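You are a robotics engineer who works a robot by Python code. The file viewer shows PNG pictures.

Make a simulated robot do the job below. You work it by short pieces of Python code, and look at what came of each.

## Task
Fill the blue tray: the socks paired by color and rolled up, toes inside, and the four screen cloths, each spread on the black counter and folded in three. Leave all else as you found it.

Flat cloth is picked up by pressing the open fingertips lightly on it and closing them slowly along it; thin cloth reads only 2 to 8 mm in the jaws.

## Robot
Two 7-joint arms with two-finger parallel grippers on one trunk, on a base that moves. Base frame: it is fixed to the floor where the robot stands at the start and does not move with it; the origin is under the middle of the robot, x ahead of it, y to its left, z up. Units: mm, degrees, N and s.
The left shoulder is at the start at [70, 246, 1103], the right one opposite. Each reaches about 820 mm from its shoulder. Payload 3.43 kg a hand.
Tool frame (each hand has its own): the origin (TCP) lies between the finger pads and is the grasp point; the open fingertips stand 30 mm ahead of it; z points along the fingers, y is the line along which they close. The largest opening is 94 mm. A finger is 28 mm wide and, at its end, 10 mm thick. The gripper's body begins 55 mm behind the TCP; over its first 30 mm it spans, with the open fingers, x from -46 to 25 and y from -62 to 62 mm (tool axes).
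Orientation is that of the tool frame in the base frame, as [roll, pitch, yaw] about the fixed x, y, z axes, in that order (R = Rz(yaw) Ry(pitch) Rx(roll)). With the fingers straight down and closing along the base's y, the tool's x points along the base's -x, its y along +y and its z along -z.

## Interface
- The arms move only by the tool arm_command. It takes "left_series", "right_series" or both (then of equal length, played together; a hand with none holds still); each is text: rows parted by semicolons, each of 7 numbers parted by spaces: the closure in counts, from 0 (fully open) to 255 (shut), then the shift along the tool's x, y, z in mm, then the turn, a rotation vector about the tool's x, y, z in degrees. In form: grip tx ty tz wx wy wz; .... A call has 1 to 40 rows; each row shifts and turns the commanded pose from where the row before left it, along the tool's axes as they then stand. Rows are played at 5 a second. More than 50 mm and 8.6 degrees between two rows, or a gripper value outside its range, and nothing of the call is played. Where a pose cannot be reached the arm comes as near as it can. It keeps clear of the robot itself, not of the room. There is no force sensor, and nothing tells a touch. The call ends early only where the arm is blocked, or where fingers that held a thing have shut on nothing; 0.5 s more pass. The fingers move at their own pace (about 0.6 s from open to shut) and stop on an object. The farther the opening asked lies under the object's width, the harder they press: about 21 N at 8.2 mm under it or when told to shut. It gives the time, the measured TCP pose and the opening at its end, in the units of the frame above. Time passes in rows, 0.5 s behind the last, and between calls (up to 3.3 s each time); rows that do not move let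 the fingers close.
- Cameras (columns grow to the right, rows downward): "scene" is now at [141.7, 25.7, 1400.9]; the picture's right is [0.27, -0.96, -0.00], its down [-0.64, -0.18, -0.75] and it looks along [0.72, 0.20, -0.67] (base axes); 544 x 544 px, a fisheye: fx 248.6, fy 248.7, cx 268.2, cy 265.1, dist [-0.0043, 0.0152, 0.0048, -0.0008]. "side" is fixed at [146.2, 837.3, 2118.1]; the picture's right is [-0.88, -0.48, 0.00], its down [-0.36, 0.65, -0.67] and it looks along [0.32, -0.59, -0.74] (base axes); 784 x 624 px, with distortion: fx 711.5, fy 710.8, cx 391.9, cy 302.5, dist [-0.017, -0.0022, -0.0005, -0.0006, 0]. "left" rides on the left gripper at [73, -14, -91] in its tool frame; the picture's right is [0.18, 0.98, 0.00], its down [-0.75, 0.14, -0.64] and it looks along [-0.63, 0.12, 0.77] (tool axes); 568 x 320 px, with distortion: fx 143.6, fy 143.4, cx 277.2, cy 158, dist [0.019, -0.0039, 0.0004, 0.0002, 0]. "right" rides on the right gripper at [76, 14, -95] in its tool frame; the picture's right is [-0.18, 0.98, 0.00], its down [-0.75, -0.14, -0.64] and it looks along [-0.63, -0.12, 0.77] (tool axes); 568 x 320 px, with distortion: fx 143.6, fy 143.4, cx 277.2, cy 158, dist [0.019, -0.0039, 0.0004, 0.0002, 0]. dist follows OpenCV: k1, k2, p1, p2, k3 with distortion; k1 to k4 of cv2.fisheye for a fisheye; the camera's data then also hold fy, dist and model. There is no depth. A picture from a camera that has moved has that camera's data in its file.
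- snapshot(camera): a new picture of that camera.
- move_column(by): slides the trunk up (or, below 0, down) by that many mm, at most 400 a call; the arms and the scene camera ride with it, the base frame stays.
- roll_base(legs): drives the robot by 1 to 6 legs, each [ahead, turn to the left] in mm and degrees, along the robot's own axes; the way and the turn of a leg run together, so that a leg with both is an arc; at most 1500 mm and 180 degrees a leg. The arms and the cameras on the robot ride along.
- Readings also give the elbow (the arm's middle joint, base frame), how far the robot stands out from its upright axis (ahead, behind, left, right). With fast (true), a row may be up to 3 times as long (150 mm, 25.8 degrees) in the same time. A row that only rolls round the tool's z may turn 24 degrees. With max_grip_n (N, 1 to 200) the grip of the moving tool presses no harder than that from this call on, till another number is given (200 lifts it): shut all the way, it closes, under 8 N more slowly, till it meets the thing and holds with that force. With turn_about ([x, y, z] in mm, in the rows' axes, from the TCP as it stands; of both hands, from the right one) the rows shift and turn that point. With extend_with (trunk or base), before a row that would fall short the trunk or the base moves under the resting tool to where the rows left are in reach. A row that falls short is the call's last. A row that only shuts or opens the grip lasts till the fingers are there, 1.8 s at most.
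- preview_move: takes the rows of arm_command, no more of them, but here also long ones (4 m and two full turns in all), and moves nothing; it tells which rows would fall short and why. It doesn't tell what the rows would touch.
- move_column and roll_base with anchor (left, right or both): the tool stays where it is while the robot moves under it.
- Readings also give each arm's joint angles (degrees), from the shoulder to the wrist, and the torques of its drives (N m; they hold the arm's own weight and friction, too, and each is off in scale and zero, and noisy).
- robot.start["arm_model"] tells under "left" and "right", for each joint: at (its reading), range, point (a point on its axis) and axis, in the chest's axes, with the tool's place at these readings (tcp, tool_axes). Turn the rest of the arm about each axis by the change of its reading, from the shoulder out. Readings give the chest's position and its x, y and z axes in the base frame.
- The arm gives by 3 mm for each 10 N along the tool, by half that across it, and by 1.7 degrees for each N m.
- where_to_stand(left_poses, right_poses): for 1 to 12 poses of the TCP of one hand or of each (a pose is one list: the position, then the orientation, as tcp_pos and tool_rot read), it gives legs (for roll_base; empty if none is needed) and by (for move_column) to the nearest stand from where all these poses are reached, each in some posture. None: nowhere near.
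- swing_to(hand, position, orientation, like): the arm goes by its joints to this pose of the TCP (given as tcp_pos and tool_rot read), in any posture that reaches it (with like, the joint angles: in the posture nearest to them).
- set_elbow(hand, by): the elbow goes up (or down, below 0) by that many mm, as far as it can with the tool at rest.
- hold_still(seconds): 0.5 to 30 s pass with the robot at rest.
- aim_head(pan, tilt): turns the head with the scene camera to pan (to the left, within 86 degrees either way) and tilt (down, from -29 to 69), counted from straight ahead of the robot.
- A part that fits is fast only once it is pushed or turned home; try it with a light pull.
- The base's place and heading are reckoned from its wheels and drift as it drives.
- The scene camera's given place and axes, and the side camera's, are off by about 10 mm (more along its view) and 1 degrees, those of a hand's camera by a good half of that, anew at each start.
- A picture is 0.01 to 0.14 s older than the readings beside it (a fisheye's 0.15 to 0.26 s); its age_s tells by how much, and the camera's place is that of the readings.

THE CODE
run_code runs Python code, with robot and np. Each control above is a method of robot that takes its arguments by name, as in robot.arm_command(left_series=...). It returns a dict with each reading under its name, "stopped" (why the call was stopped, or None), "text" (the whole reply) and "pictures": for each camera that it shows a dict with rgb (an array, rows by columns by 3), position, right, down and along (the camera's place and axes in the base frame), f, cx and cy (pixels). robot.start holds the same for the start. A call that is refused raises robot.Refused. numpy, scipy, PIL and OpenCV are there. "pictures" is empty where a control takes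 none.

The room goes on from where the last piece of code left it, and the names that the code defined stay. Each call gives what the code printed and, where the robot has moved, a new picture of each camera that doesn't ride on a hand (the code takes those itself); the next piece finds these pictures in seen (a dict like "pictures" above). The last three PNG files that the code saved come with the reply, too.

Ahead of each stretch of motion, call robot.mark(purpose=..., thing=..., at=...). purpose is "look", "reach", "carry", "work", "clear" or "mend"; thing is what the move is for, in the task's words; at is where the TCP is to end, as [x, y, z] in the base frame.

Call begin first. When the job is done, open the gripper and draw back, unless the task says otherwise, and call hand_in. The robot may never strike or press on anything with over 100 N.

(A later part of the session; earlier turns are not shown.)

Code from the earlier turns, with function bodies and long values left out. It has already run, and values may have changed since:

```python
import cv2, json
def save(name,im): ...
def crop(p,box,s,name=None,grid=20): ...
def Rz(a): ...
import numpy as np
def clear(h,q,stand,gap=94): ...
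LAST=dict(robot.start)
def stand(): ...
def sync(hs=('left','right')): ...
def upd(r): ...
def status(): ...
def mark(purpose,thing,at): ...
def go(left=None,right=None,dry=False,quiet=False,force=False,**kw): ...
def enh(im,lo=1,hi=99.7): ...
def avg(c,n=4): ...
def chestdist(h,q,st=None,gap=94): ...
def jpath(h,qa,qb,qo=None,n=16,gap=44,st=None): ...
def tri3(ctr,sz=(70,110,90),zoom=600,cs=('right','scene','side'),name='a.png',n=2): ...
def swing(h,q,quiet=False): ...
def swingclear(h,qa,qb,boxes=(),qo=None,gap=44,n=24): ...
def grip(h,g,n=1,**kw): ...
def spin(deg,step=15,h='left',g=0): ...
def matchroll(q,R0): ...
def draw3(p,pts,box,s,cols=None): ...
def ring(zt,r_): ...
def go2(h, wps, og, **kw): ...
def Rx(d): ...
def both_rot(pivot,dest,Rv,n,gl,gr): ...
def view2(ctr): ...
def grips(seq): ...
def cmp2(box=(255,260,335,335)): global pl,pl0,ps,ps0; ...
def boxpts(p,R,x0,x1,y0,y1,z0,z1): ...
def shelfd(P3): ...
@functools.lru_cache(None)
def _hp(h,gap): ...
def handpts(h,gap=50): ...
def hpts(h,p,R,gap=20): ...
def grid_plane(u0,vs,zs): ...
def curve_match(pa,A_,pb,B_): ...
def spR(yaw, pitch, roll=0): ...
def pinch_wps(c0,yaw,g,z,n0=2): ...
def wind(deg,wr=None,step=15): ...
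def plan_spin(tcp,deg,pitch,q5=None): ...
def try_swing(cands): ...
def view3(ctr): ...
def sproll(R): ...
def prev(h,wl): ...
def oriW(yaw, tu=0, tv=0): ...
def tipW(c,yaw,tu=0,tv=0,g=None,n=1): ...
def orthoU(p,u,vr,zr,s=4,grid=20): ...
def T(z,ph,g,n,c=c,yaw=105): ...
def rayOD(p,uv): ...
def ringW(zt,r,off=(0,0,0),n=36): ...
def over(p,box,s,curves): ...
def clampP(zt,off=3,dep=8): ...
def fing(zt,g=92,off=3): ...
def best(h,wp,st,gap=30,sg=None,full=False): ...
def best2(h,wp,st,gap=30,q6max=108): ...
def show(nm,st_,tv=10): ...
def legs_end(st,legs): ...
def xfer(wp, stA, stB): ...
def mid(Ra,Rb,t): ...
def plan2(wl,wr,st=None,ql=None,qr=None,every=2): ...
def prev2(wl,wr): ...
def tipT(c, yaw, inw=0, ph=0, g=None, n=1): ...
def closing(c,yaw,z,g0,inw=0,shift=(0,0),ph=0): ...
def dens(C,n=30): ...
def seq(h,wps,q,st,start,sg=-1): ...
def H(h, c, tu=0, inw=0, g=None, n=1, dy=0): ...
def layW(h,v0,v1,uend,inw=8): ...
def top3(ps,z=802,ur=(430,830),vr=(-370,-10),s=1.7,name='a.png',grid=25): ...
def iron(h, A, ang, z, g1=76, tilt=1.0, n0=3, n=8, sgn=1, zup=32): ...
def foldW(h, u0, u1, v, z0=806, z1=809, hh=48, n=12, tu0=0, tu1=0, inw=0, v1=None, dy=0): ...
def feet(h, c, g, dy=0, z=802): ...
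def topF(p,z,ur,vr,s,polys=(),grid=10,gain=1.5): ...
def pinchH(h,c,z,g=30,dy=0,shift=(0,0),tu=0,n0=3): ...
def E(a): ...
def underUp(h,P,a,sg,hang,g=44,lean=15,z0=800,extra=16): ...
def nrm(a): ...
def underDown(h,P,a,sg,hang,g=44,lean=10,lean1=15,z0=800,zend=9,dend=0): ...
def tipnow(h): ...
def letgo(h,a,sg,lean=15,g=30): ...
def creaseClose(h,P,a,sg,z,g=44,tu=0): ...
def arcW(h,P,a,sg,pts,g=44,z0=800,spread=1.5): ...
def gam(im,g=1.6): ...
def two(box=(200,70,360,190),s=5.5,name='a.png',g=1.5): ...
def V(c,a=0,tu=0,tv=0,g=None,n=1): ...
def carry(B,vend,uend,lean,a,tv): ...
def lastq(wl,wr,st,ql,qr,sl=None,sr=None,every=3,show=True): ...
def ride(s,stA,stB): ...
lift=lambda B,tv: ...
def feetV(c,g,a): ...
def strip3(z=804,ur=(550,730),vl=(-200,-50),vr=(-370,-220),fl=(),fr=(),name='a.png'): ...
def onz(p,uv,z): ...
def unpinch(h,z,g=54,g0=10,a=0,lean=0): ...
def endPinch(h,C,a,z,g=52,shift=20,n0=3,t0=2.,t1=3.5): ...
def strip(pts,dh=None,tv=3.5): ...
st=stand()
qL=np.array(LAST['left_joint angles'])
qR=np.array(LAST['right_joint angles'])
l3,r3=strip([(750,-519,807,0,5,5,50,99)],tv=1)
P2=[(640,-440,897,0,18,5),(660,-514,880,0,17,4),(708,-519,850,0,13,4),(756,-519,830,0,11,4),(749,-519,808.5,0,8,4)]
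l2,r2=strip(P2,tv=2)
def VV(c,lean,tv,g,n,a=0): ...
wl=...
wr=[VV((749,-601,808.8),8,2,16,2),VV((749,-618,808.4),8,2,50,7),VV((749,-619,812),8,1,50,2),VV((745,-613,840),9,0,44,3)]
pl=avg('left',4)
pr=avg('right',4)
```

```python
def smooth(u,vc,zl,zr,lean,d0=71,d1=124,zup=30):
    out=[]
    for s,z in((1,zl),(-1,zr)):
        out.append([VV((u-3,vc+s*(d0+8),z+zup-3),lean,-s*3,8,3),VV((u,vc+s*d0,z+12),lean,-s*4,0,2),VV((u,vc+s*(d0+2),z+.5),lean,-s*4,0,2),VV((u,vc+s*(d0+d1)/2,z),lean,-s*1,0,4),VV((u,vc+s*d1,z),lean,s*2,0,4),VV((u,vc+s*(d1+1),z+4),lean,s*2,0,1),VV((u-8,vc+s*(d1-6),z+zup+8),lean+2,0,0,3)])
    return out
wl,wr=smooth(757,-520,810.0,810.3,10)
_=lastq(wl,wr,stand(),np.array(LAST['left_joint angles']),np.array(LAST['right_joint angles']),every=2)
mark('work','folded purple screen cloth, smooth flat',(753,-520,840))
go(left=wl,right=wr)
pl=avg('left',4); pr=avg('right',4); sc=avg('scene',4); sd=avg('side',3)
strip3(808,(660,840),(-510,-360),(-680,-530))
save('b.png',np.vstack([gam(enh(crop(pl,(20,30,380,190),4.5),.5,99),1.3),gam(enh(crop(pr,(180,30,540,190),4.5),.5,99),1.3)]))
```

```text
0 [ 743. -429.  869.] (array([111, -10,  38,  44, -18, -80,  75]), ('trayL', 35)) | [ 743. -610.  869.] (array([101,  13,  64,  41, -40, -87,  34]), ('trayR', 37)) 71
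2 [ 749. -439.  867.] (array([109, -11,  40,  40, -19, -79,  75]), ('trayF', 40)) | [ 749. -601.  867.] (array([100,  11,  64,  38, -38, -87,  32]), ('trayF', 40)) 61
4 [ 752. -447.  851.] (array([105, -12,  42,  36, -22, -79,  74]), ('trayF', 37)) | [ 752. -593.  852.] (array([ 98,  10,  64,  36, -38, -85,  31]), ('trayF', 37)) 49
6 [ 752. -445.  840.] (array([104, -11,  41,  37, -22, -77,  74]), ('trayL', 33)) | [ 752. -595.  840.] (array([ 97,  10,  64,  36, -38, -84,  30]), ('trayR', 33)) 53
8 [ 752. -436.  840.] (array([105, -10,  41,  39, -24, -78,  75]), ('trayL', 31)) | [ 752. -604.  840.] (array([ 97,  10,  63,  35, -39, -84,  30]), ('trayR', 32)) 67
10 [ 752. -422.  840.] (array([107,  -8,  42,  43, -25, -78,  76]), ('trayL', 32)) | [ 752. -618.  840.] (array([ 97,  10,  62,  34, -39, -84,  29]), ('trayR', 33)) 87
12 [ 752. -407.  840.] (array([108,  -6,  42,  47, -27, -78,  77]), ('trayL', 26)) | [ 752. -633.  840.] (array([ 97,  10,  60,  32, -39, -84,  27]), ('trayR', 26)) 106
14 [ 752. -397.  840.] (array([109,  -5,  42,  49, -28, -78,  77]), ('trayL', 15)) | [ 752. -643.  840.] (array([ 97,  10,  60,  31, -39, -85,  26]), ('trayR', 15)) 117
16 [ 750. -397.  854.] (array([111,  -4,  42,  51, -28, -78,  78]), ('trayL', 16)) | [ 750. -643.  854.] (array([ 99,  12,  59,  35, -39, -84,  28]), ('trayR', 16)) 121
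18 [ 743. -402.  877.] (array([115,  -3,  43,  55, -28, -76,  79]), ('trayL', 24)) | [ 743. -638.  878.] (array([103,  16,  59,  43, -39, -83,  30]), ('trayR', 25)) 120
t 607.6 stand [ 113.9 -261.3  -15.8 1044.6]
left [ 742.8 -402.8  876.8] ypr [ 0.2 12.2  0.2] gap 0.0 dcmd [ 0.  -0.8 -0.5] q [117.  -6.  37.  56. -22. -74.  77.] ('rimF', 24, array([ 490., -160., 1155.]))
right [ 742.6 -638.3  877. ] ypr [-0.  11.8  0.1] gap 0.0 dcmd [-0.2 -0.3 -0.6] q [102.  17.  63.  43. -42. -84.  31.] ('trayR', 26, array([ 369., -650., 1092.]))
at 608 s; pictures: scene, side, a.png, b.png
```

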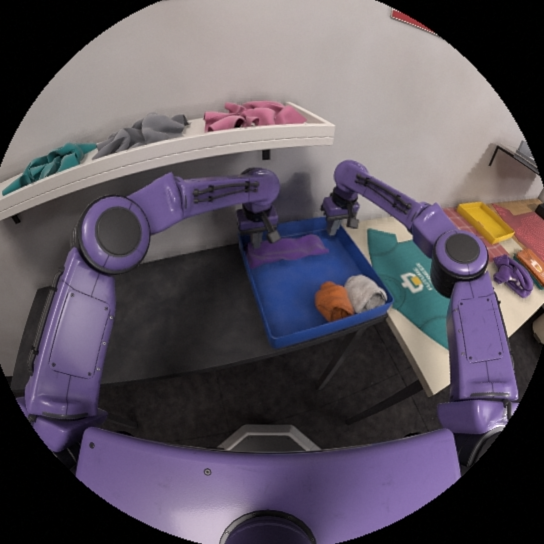

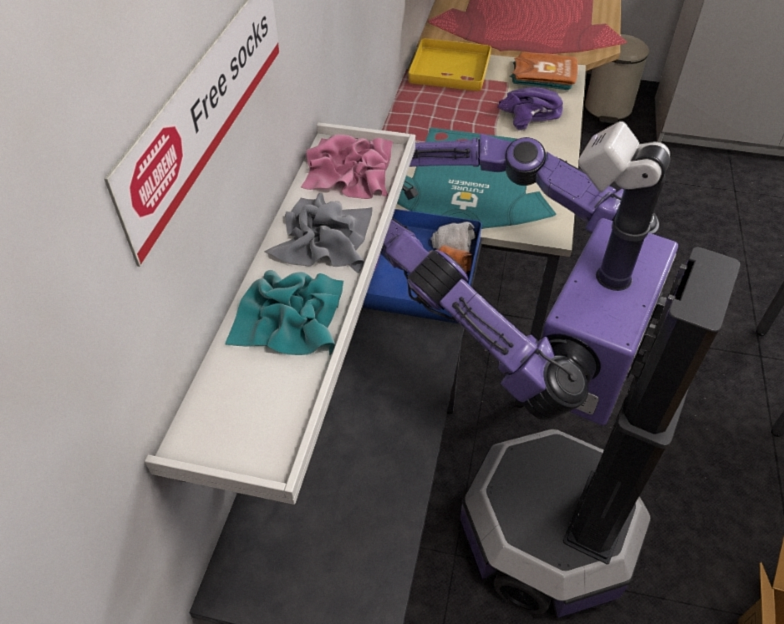

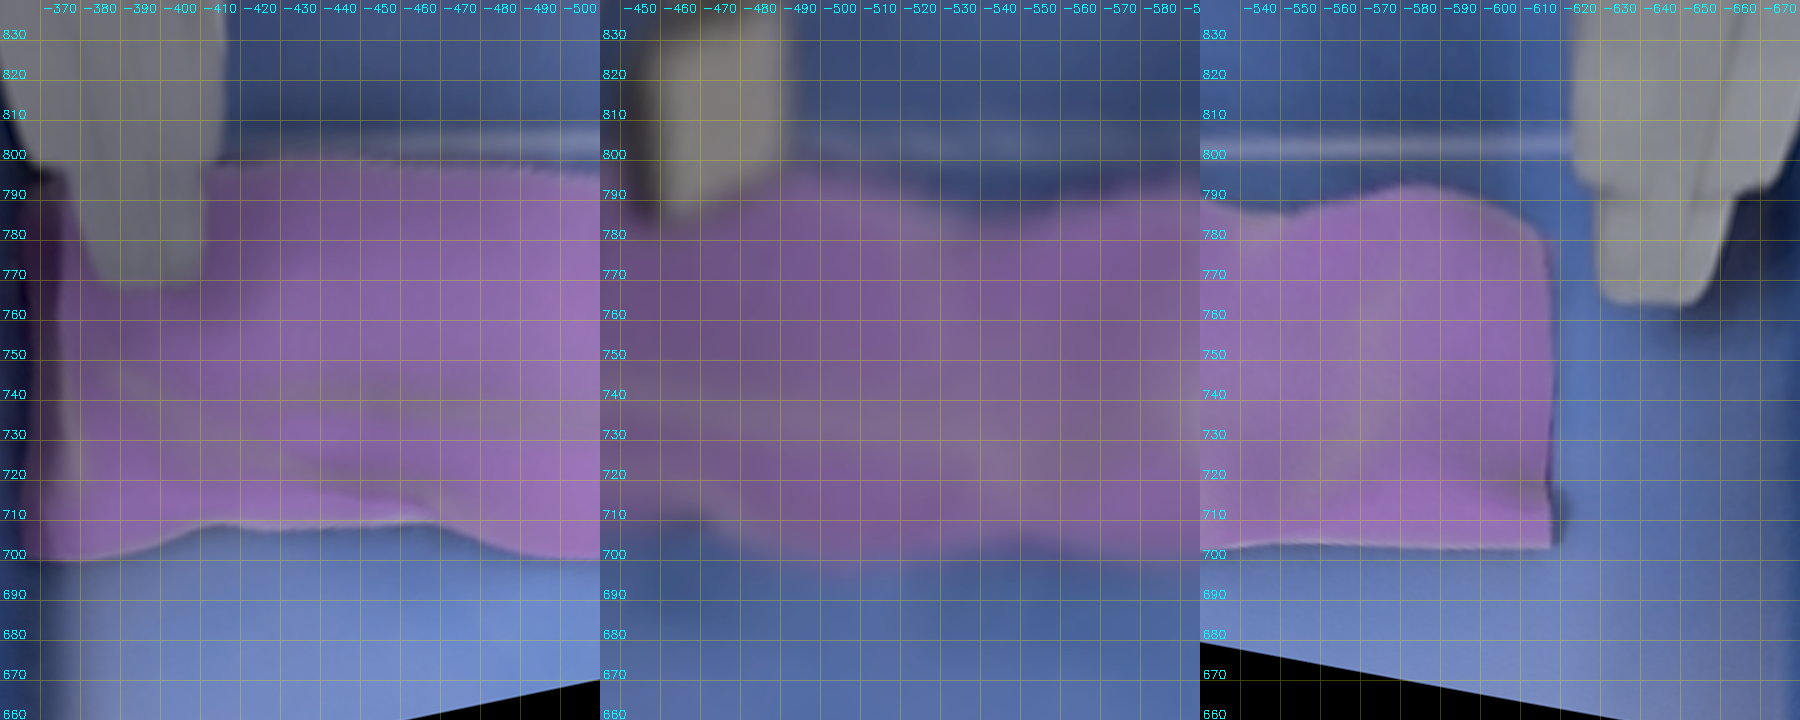

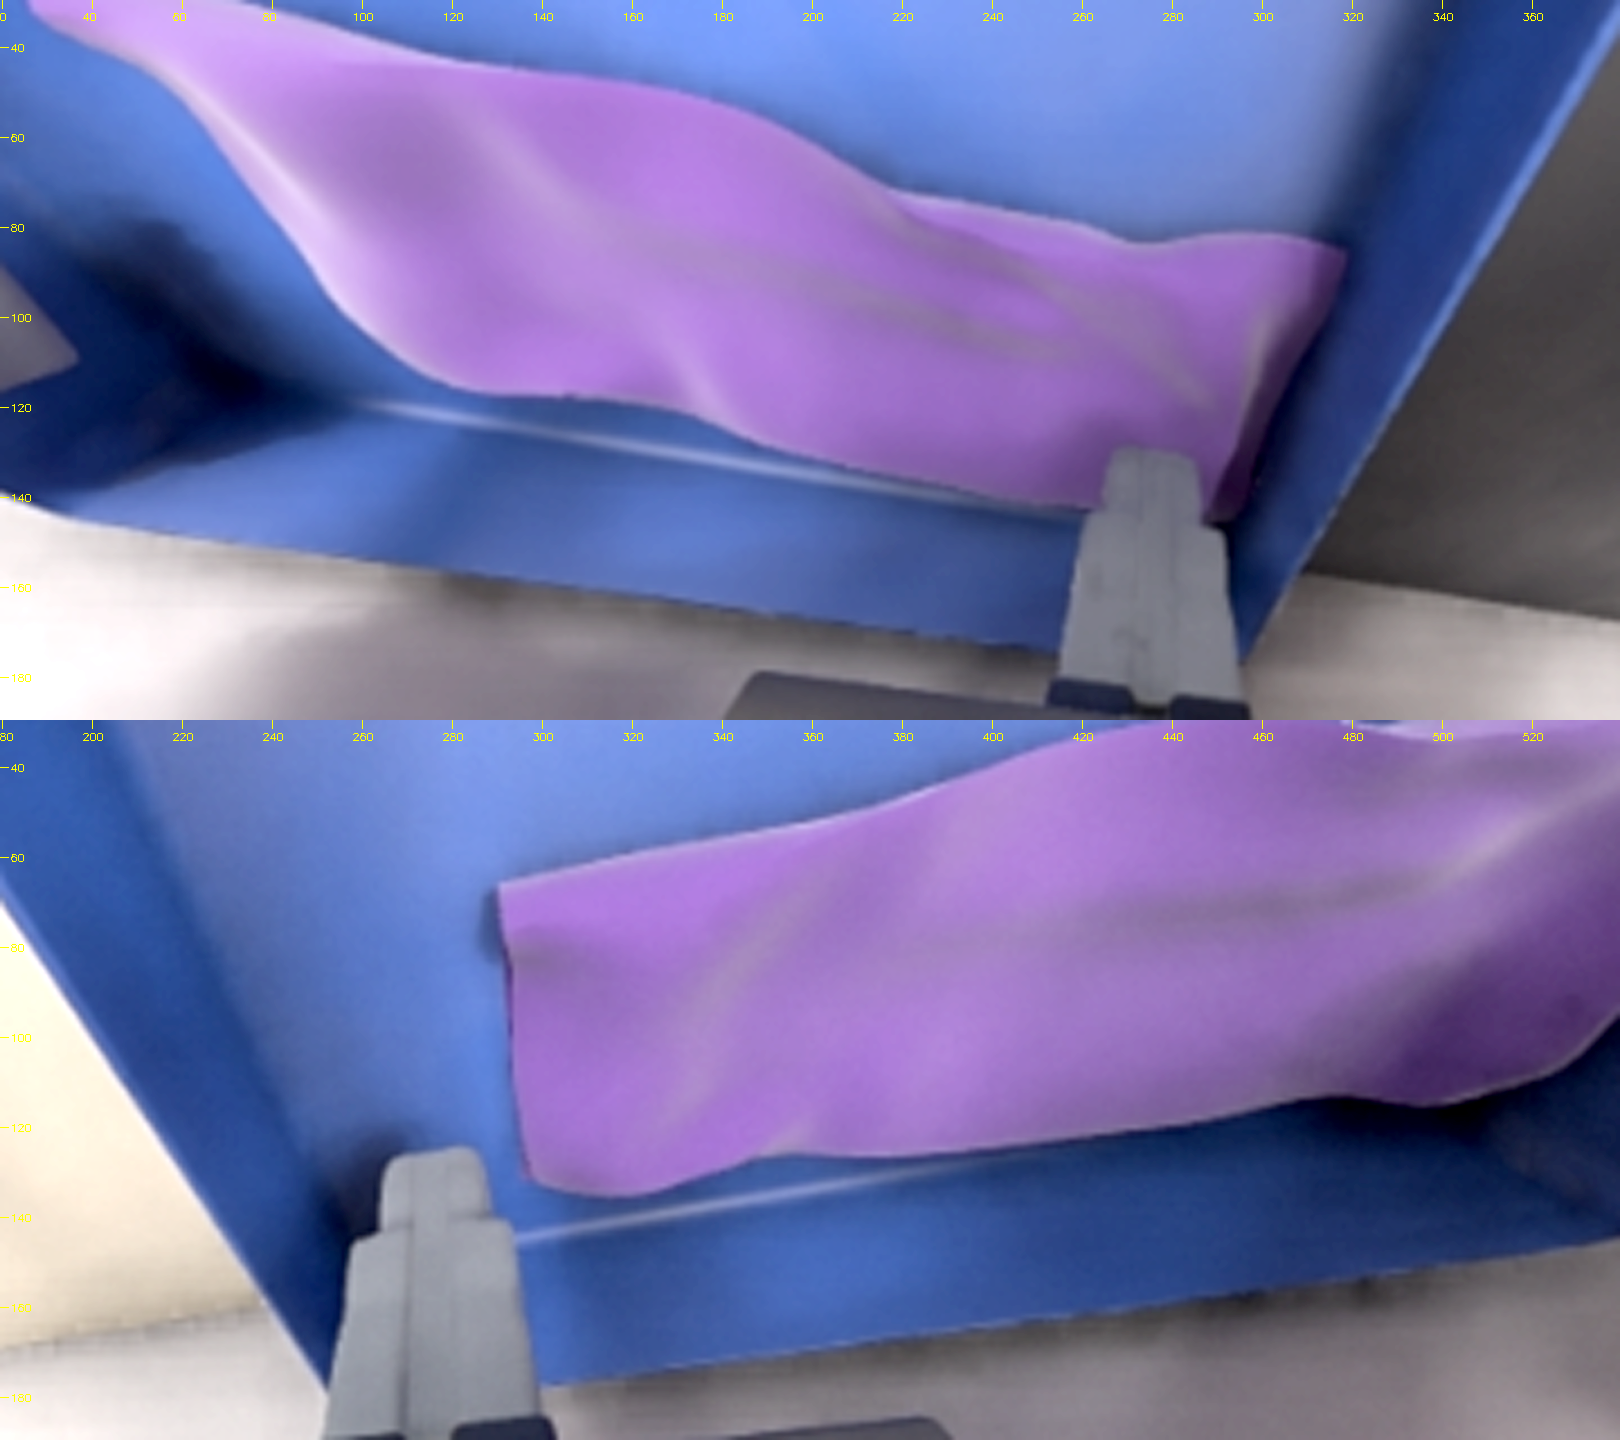

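```python
wr=[VV((746,-600,836),11,0,0,3),VV((746,-582,818),10,0,0,2),VV((746,-580,809.0),10,0,0,3),VV((746,-609,809.0),10,0,0,5),VV((746,-610,813),10,0,0,2),VV((730,-612,852),13,0,10,3)]
go(right=wr)
pl=avg('left',4); pr=avg('right',4); sc=avg('scene',4); sd=avg('side',3)
strip3(808,(660,840),(-510,-360),(-680,-530))
save('b.png',np.vstack([gam(enh(crop(pl,(20,30,380,190),4.5),.5,99),1.3),gam(enh(crop(pr,(180,30,540,190),4.5),.5,99),1.3)]))
```

```text
t 611.7 stand [ 113.5 -261.3  -15.8 1044.3]
left [ 742.2 -402.7  877. ] ypr [ 0.2 12.2  0.2] gap 0.0 dcmd [-0.5 -0.7 -0.3] q [118.  -6.  37.  56. -22. -74.  77.] ('rimF', 24, array([ 490., -160., 1156.]))
right [ 722.1 -612.3  880.7] ypr [-0.  13.2  0.2] gap 10.0 dcmd [-1.1 -0.3 -0.5] q [107.  22.  60.  59. -45. -79.  38.] ('trayR', 48, array([ 351., -670., 1114.]))
at 612 s; pictures: scene, side, a.png, b.png
```

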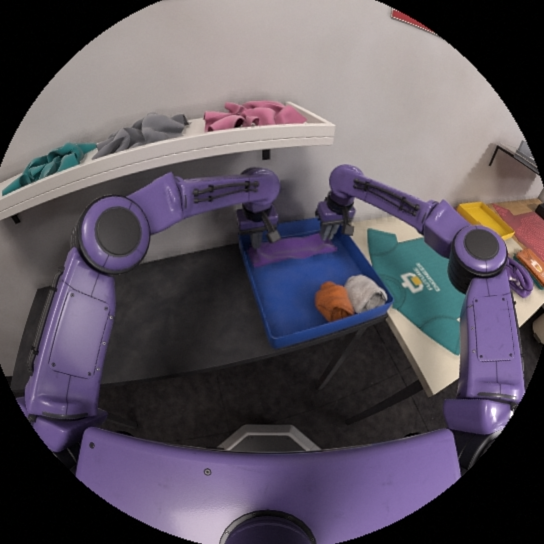

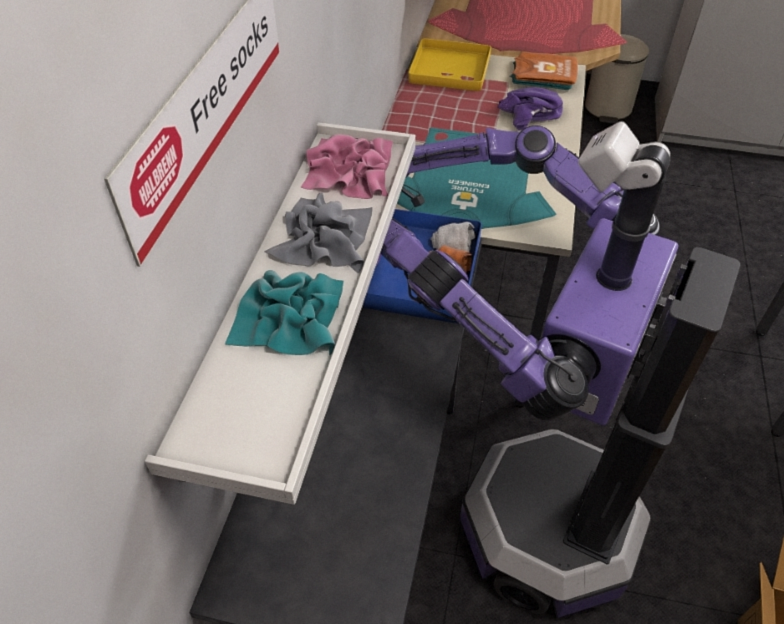

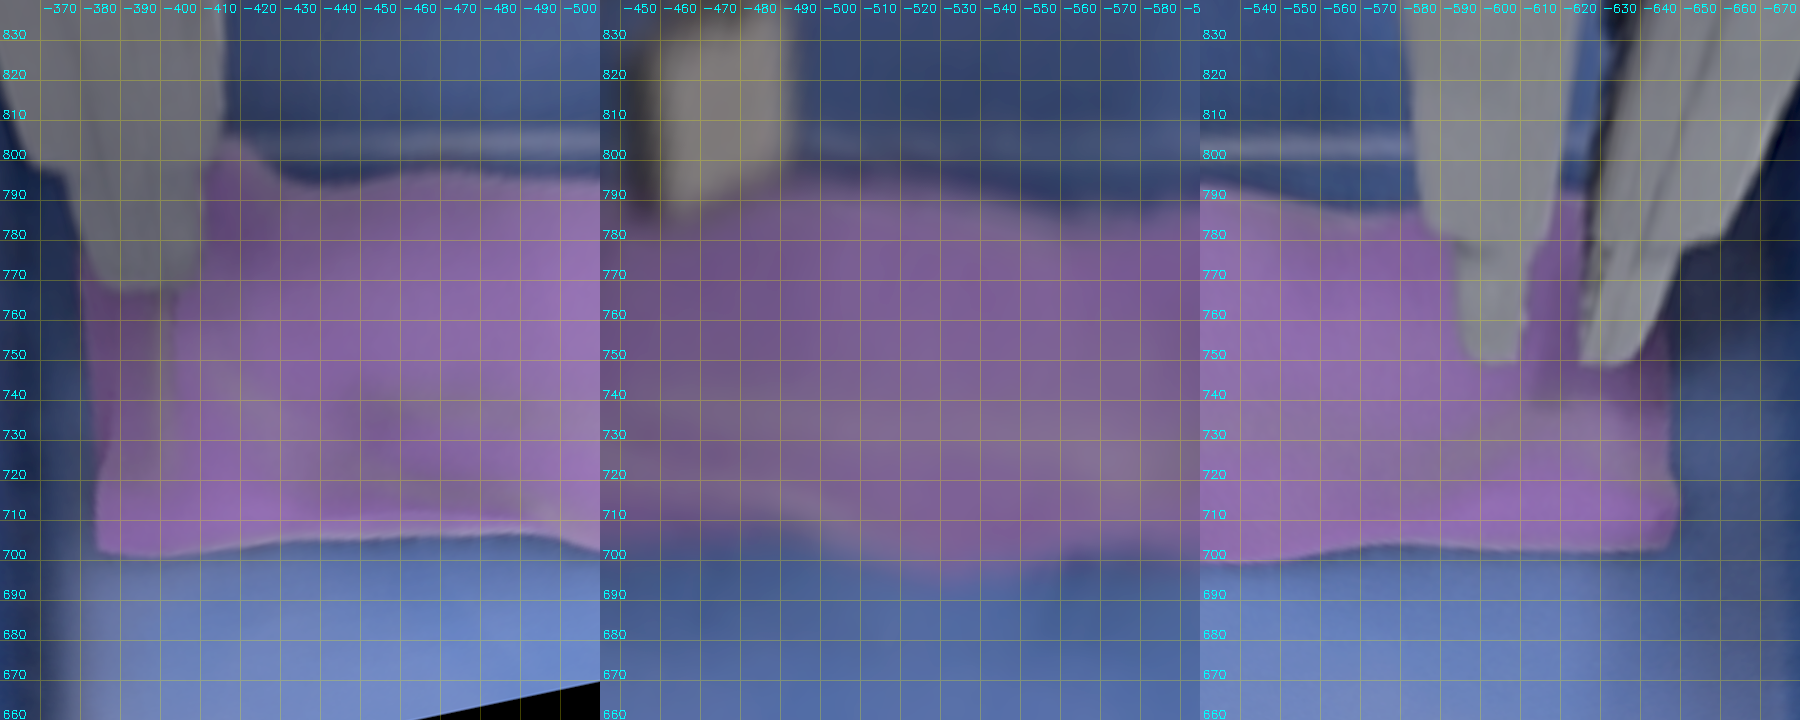

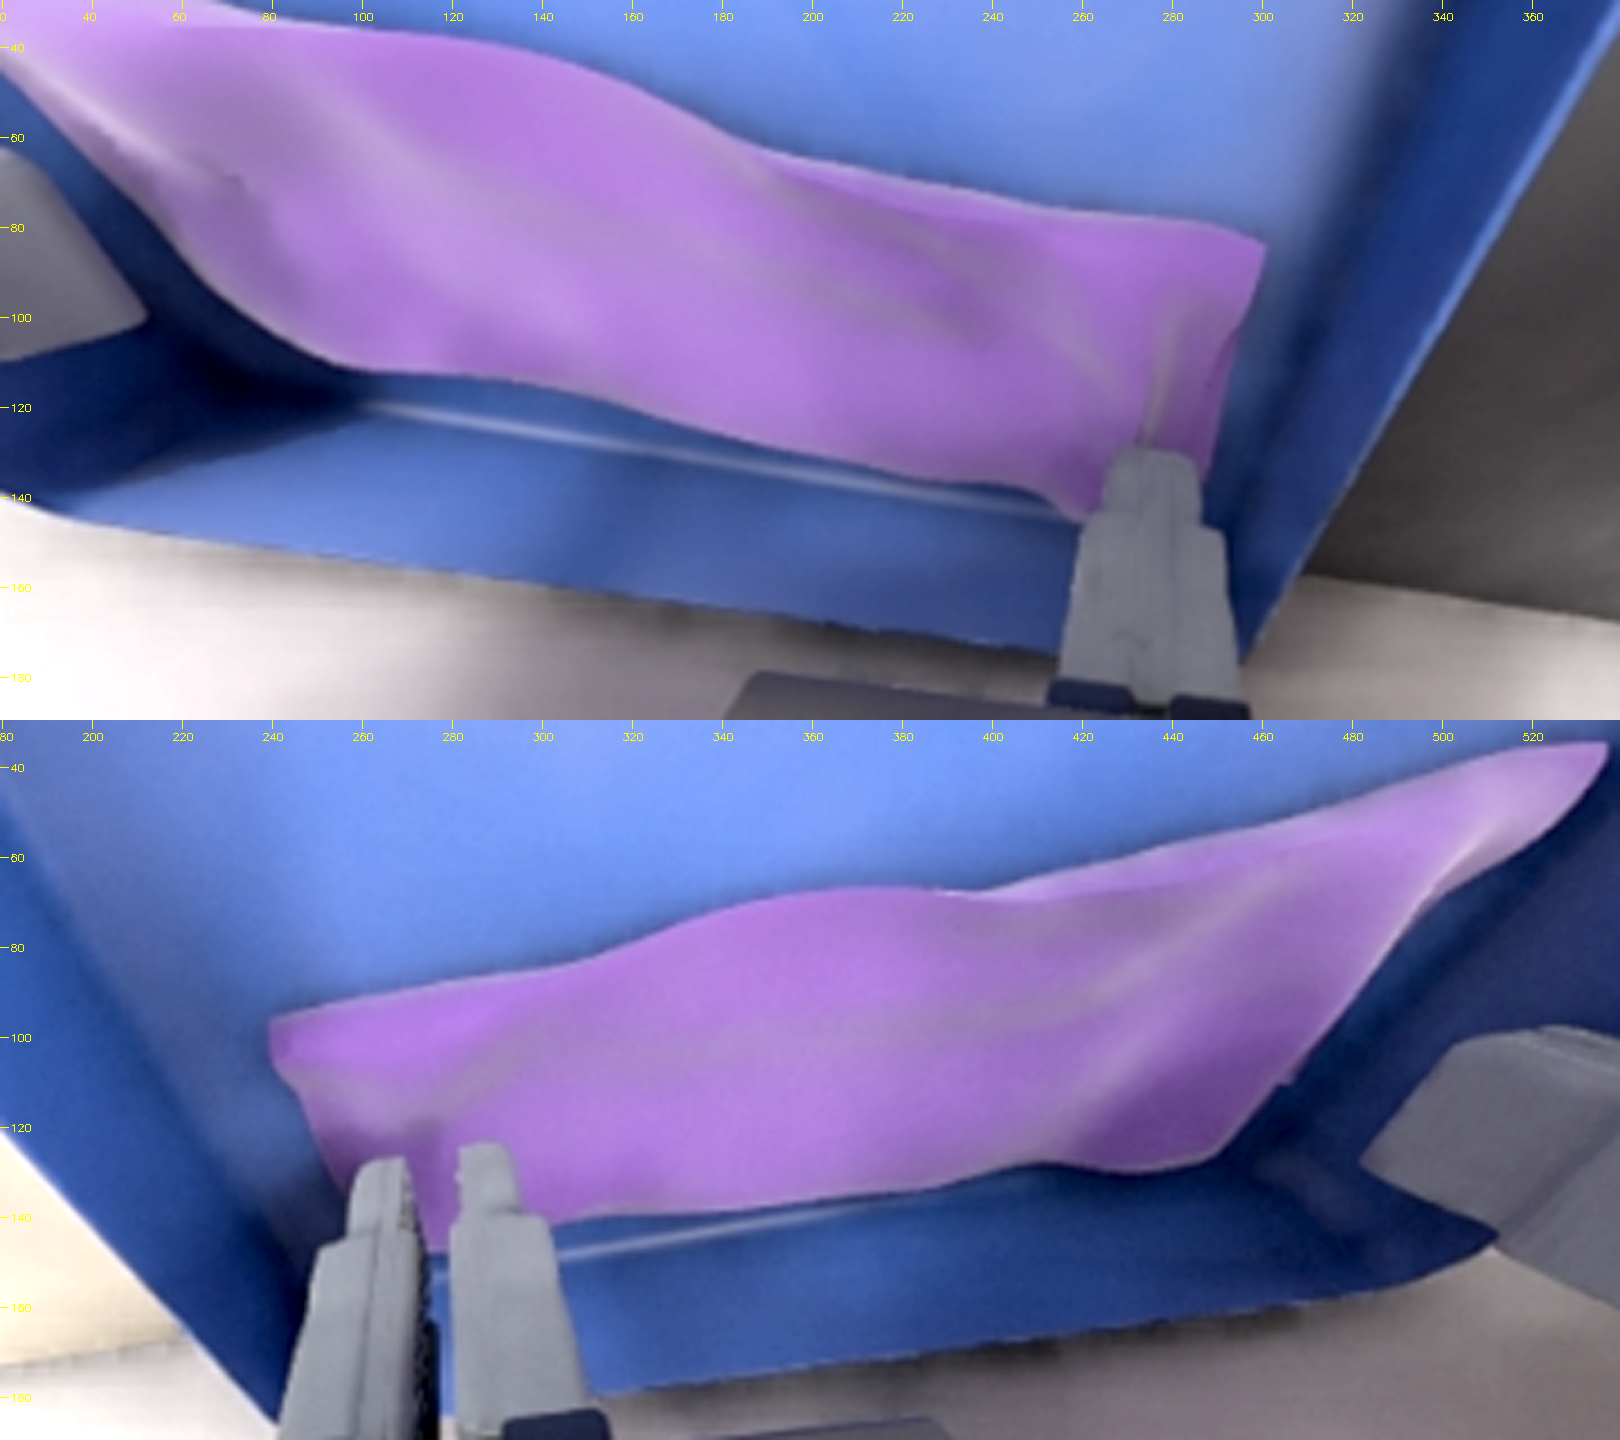

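```python
sd=avg('side',6)
save('a.png',np.hstack([topF(sd,1203,(590,840),(-520,-270),3.4,grid=25,gain=1.0),cv2.resize(enh(crop(sd,(295,120,405,230),7.7),.5,99.9),(850,850))]))
wl=[tipW((680,-385,872),-15,14,0,14,4),tipW((590,-355,915),-48,12,0,26,5),tipW((535,-330,985),-75,5,-4,34,5),H('left',(527,-322,1042),0,8,34,4)]
wr=[tipW((670,-590,880),15,14,0,14,4),tipW((595,-545,920),48,12,0,26,5),tipW((542,-500,985),75,5,4,34,5),H('right',(533,-480,1042),0,8,34,4)]
st=stand(); ql,qr,sl,sr=lastq(wl,wr,st,np.array(LAST['left_joint angles']),np.array(LAST['right_joint angles']),every=2)
for dz in(0,70,140,210):
    s_=(st[0],st[1],st[2],st[3]+dz); print(dz,clear('left',ql,s_,34)[:2],clear('right',qr,s_,34)[:2])
prev2(wl,wr)
```

```text
0 [ 730. -399.  881.] (array([120,  -4,  38,  61, -24, -72,  75]), ('rimF', 19)) | [ 712. -608.  886.] (array([109,  24,  60,  63, -46, -79,  37]), ('trayR', 50)) 94
2 [ 692. -390.  894.] (array([128,  -1,  39,  75, -28, -67,  73]), ('trayL', 10)) | [ 679. -597.  901.] (array([114,  29,  59,  76, -49, -78,  35]), ('trayR', 61)) 91
4 [ 654. -380.  908.] (array([135,   2,  40,  86, -30, -65,  67]), ('rimF', 19)) | [ 647. -582.  916.] (array([118,  34,  61,  86, -50, -80,  32]), ('rimF', 50)) 81
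6 [ 616. -367.  925.] (array([139,   6,  44,  96, -32, -67,  60]), ('rimF', 21)) | [ 616. -564.  932.] (array([121,  37,  62,  94, -50, -83,  25]), ('rimF', 33)) 71
8 [ 584. -355.  944.] (array([143,  10,  48, 102, -31, -70,  51]), ('rimF', 24)) | [ 589. -545.  949.] (array([124,  39,  64, 101, -48, -87,  17]), ('rimF', 25)) 65
10 [ 557. -343.  970.] (array([145,  17,  52, 107, -29, -75,  43]), ('rimF', 28)) | [ 564. -526.  973.] (array([127,  40,  65, 103, -41, -91,   9]), ('rimF', 24)) 67
12 [ 537. -332. 1000.] (array([146,  23,  57, 109, -25, -81,  35]), ('rimF', 35)) | [ 544. -509. 1001.] (array([129,  39,  68, 104, -33, -96,   2]), ('rimF', 29)) 71
14 [ 530. -325. 1031.] (array([146,  26,  60, 108, -20, -87,  26]), ('rimF', 30)) | [ 537. -496. 1030.] (array([ 131,   37,   70,  100,  -25, -102,   -5]), ('rimF', 26)) 78
16 [ 528. -319. 1062.] (array([147,  29,  62, 105, -15, -93,  19]), ('rimF', 21)) | [ 534. -487. 1062.] (array([ 132,   35,   72,   96,  -17, -108,  -11]), ('rimF', 15)) 87
17 [ 527. -318. 1072.] (array([146,  30,  63, 104, -13, -94,  15]), ('rimF', 20)) | [ 533. -484. 1072.] (array([ 132,   34,   72,   94,  -14, -110,  -14]), ('rimF', 14)) 92
0 ('rimF', 20) ('rimF', 14)
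70 ('rimF', 20) ('rimF', 14)
140 ('rimF', 49) ('rimF', 45)
210 ('rimF', 64) ('rimF', 59)
18 every row is in reach
at 612 s; pictures: scene, side, a.png
```

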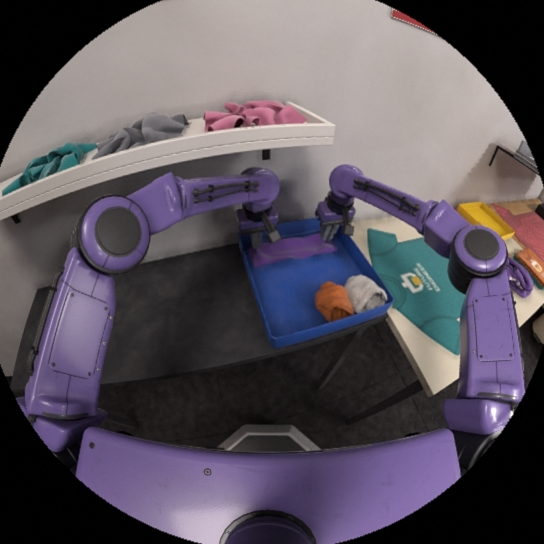

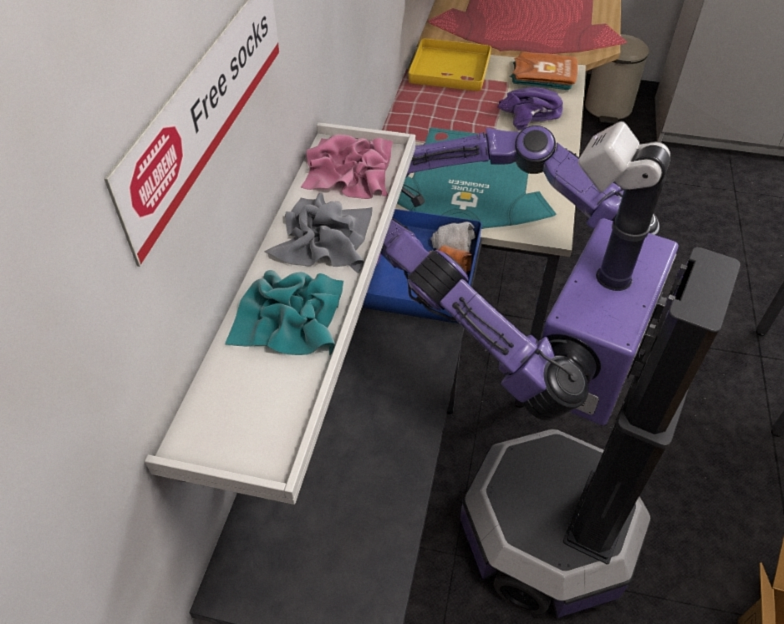

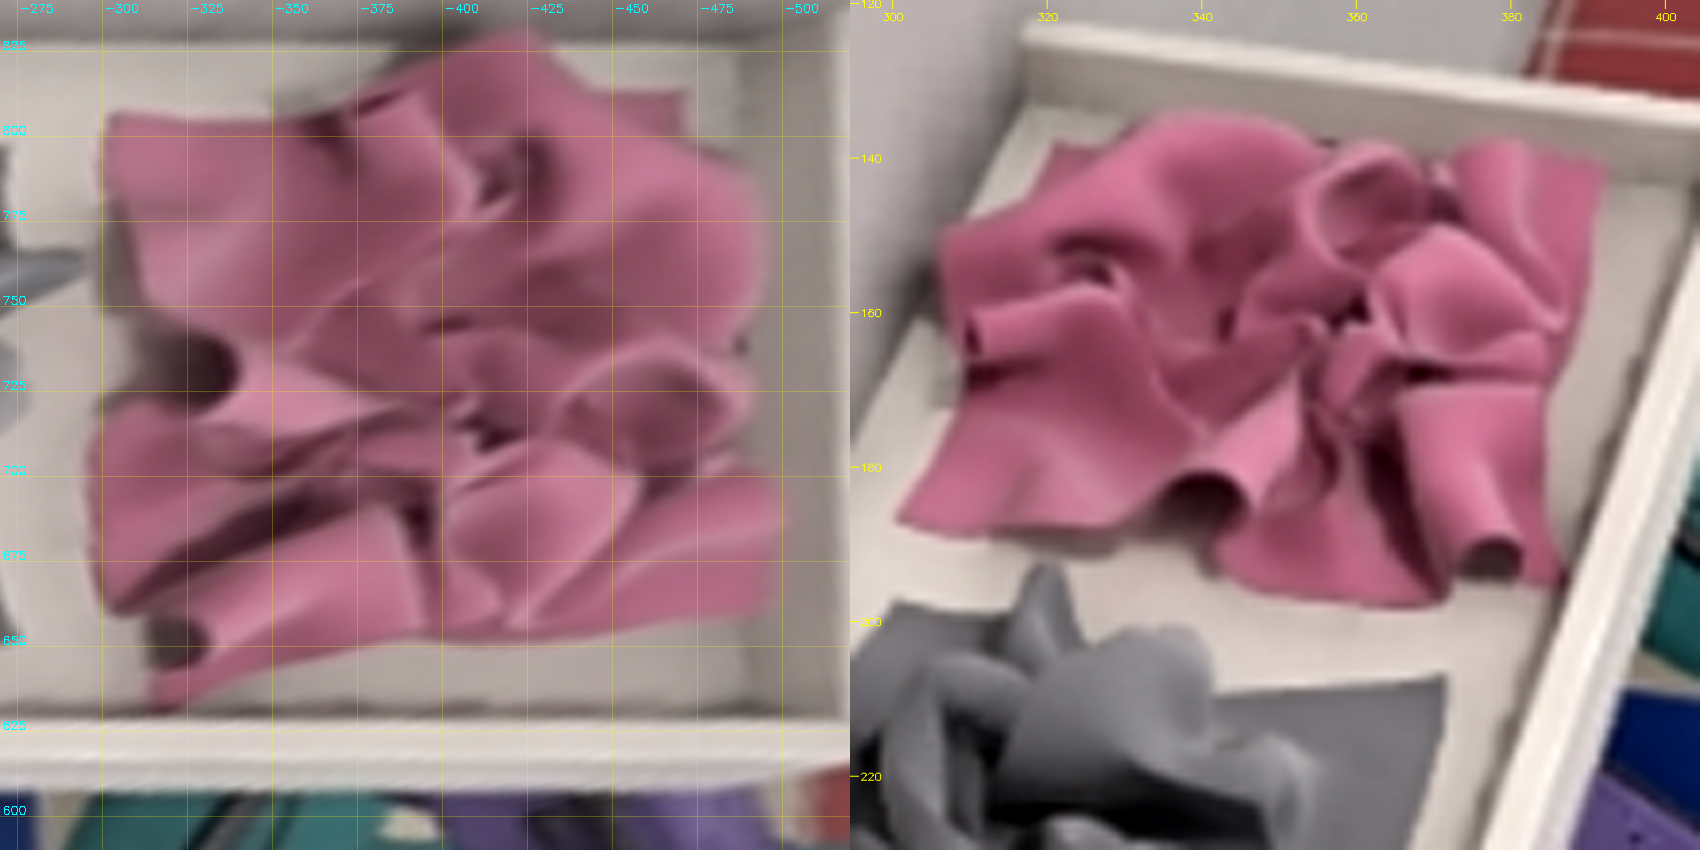

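```python
wl=[tipW((680,-405,868),-15,15,0,14,4),tipW((585,-370,912),-48,13,0,26,5),tipW((525,-335,985),-75,5,-4,34,5),H('left',(517,-324,1042),0,8,34,4)]
wr=[tipW((668,-595,880),15,14,0,14,4),tipW((588,-555,920),48,13,0,26,5),tipW((530,-503,985),75,5,4,34,5),H('right',(520,-478,1042),0,8,34,4)]
_=lastq(wl,wr,stand(),np.array(LAST['left_joint angles']),np.array(LAST['right_joint angles']),every=3)
mark('reach','pink screen cloth, near corners',(602,-400,1282))
go(left=wl,right=wr)
r=upd(robot.move_column(by=210)); print(r.get('stopped')); sync(); status()
```

```text
0 [ 730. -403.  881.] (array([120,  -4,  38,  60, -25, -72,  75]), ('rimF', 20)) | [ 712. -609.  886.] (array([109,  24,  60,  63, -46, -79,  36]), ('trayR', 49)) 91
3 [ 672. -405.  897.] (array([130,  -3,  40,  78, -30, -66,  73]), ('rimF', 21)) | [ 661. -595.  909.] (array([116,  33,  60,  82, -50, -79,  35]), ('trayR', 64)) 72
6 [ 613. -388.  921.] (array([137,   4,  46,  93, -33, -68,  63]), ('rimF', 28)) | [ 611. -573.  932.] (array([121,  40,  62,  96, -51, -83,  24]), ('rimF', 42)) 60
9 [ 564. -362.  954.] (array([142,  13,  53, 104, -33, -74,  51]), ('rimF', 35)) | [ 568. -545.  960.] (array([122,  44,  69, 105, -47, -92,  15]), ('rimF', 37)) 62
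12 [ 527. -338. 1000.] (array([144,  23,  59, 110, -26, -82,  38]), ('rimF', 46)) | [ 533. -513. 1001.] (array([ 125,   43,   73,  106,  -35, -101,    6]), ('rimF', 42)) 69
15 [ 519. -325. 1048.] (array([144,  29,  65, 108, -19, -92,  27]), ('rimF', 32)) | [ 523. -491. 1047.] (array([ 128,   39,   77,  101,  -22, -109,   -3]), ('rimF', 28)) 79
17 [ 517. -320. 1072.] (array([143,  31,  69, 106, -15, -97,  20]), ('rimF', 30)) | [ 520. -482. 1072.] (array([ 130,   37,   77,   97,  -15, -113,   -9]), ('rimF', 27)) 88
t 615.8 stand [ 113.7 -260.8  -15.8 1044.2]
left [ 517.  -319.8 1071.7] ypr [-89.9   8.1   0. ] gap 34.0 dcmd [-0. -0. -0.] q [145.  31.  67. 106. -14. -96.  19.] ('rimF', 31, array([ 437.,   33., 1252.]))
right [ 519.6 -482.9 1071.6] ypr [90.   7.9 -0.2] gap 35.1 dcmd [-0.4 -0.7 -0.1] q [ 131.   37.   76.   97.  -15. -112.  -10.] ('rimF', 28, array([ 259., -714., 1202.]))
None
t 618.9 stand [ 113.7 -261.2  -15.8 1253.9]
left [ 516.7 -320.7 1280.7] ypr [-89.9   8.   -0.1] gap 34.0 dcmd [0. 0. 0.] q [145.  31.  67. 106. -14. -96.  19.] ('rimF', 73, array([ 437.,   32., 1462.]))
right [ 519.1 -483.3 1281. ] ypr [90.   8.  -0.2] gap 35.1 dcmd [0. 0. 0.] q [ 130.   37.   77.   97.  -15. -113.  -10.] ('rimF', 71, array([ 260., -716., 1408.]))
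at 619 s; pictures: scene, side
```

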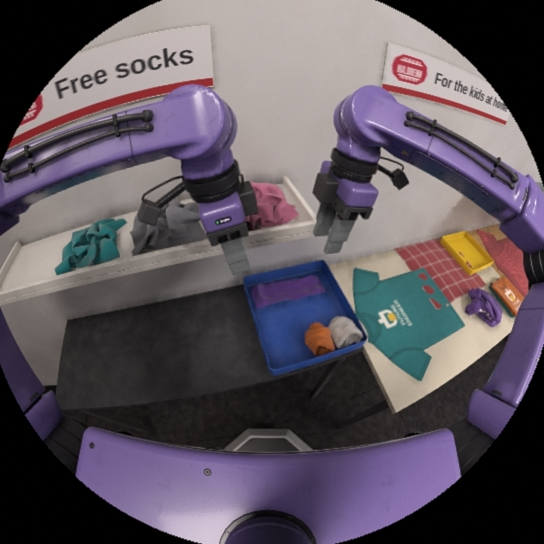

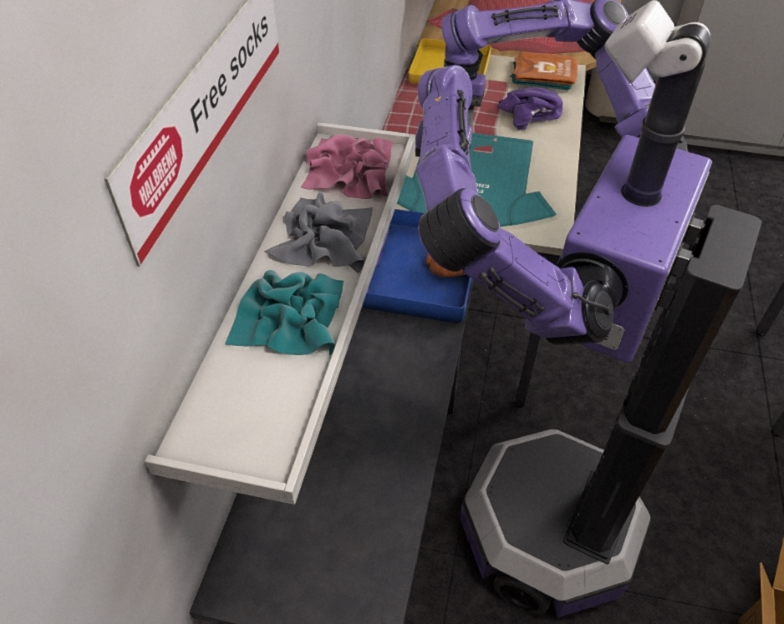

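```python
wl=[H('left',(612,-328,1250),0,8,36,6)]; wr=[H('right',(628,-472,1250),3,8,36,6)]
tl=[H('left',(652,-330,1225),0,2,36,3),H('left',(652,-330,1200),0,1,36,3)]; tr=[H('right',(684,-472,1228),1,2,36,3),H('right',(684,-472,1200),0,1,36,3)]
_=lastq(wl+tl,wr+tr,stand(),np.array(LAST['left_joint angles']),np.array(LAST['right_joint angles']),every=2); prev2(wl+tl,wr+tr)
print(robot.start['arm_model']['right']['range'])
```

```text
0 [ 527. -321. 1281.] (array([144,  30,  66, 104, -14, -96,  17]), ('rimF', 63)) | [ 531. -482. 1281.] (array([ 130,   35,   76,   95,  -15, -112,  -11]), ('rimF', 60)) 87
2 [ 560. -322. 1280.] (array([141,  29,  65,  98, -15, -98,  14]), ('rimF', 38)) | [ 566. -480. 1281.] (array([ 128,   30,   75,   87,  -17, -111,  -16]), ('rimF', 35)) 84
4 [ 596. -323. 1280.] (array([139,  27,  64,  91, -15, -99,  10]), ('rimF', 30)) | [ 607. -477. 1280.] (array([ 124,   24,   77,   76,  -19, -113,  -18]), ('rimF', 32)) 80
6 [ 629. -325. 1275.] (array([ 135,   23,   63,   83,  -14, -103,    7]), ('rimF', 26)) | [ 649. -475. 1276.] (array([ 120,   15,   77,   61,  -19, -117,  -21]), ('rimF', 25)) 71
8 [ 652. -329. 1255.] (array([ 132,   19,   61,   77,  -15, -105,    6]), ('rimF', 7)) | [ 683. -473. 1258.] (array([ 116,    5,   77,   45,  -20, -123,  -24]), ('rimR', 12)) 44
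10 [ 652. -329. 1236.] (array([ 131,   19,   60,   78,  -17, -103,    5]), ('rimF', 3)) | [ 684. -473. 1237.] (array([ 114,    6,   77,   47,  -23, -121,  -24]), ('rimR', 8)) 39
11 [ 652. -329. 1230.] (array([ 131,   19,   60,   79,  -18, -102,    5]), ('rimF', 3)) | [ 684. -473. 1230.] (array([ 113,    6,   77,   48,  -24, -120,  -24]), ('rimR', 8)) 37
12 every row is in reach
[[-66.0, 170.0], [-23.0, 147.0], [-147.0, 147.0], [2.0, 144.0], [-164.0, 164.0], [-164.0, 164.0], [-172.0, 172.0]]
at 619 s; pictures: scene, side
```

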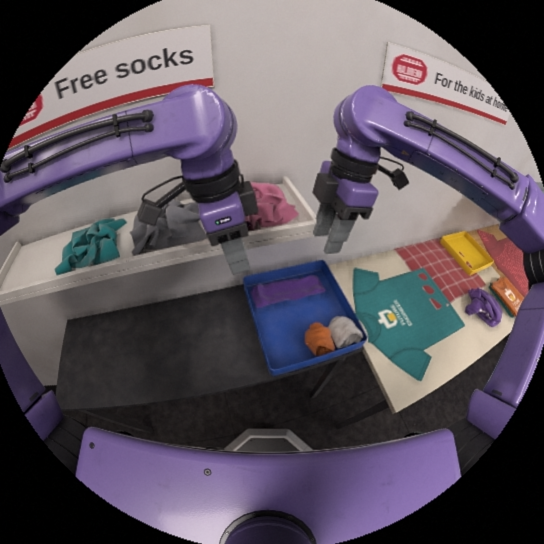

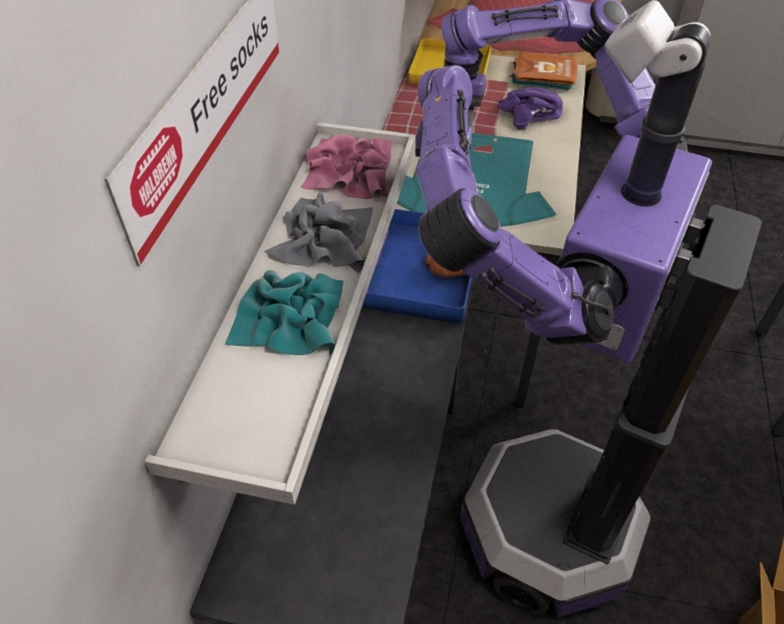

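```python
go(left=wl,right=wr)
pl=avg('left',5); pr=avg('right',5); sd=avg('side',3)
save('a.png',np.hstack([topF(pl,1202,(600,740),(-410,-270),6,gain=1.0),topF(pr,1202,(600,740),(-520,-380),6,gain=1.0)]))
save('b.png',np.hstack([enh(crop(pl,(240,60,420,220),5),.5,99.9),enh(crop(pr,(130,60,310,220),5),.5,99.9)]))
```

```text
t 620.9 stand [ 113.5 -261.1  -15.8 1253.5]
left [ 612.2 -323.6 1280.8] ypr [-90.    8.    0.1] gap 37.0 dcmd [0.2 0.2 1.1] q [ 136.   26.   64.   87.  -15. -101.    9.] ('rimF', 32, array([ 465.,    4., 1442.]))
right [ 626.  -475.4 1279.7] ypr [90.2  8.2 -2.7] gap 35.1 dcmd [-0.4  0.7  0. ] q [ 122.   21.   78.   69.  -19. -114.  -20.] ('rimF', 30, array([ 327., -655., 1396.]))
at 621 s; pictures: scene, side, a.png, b.png
```

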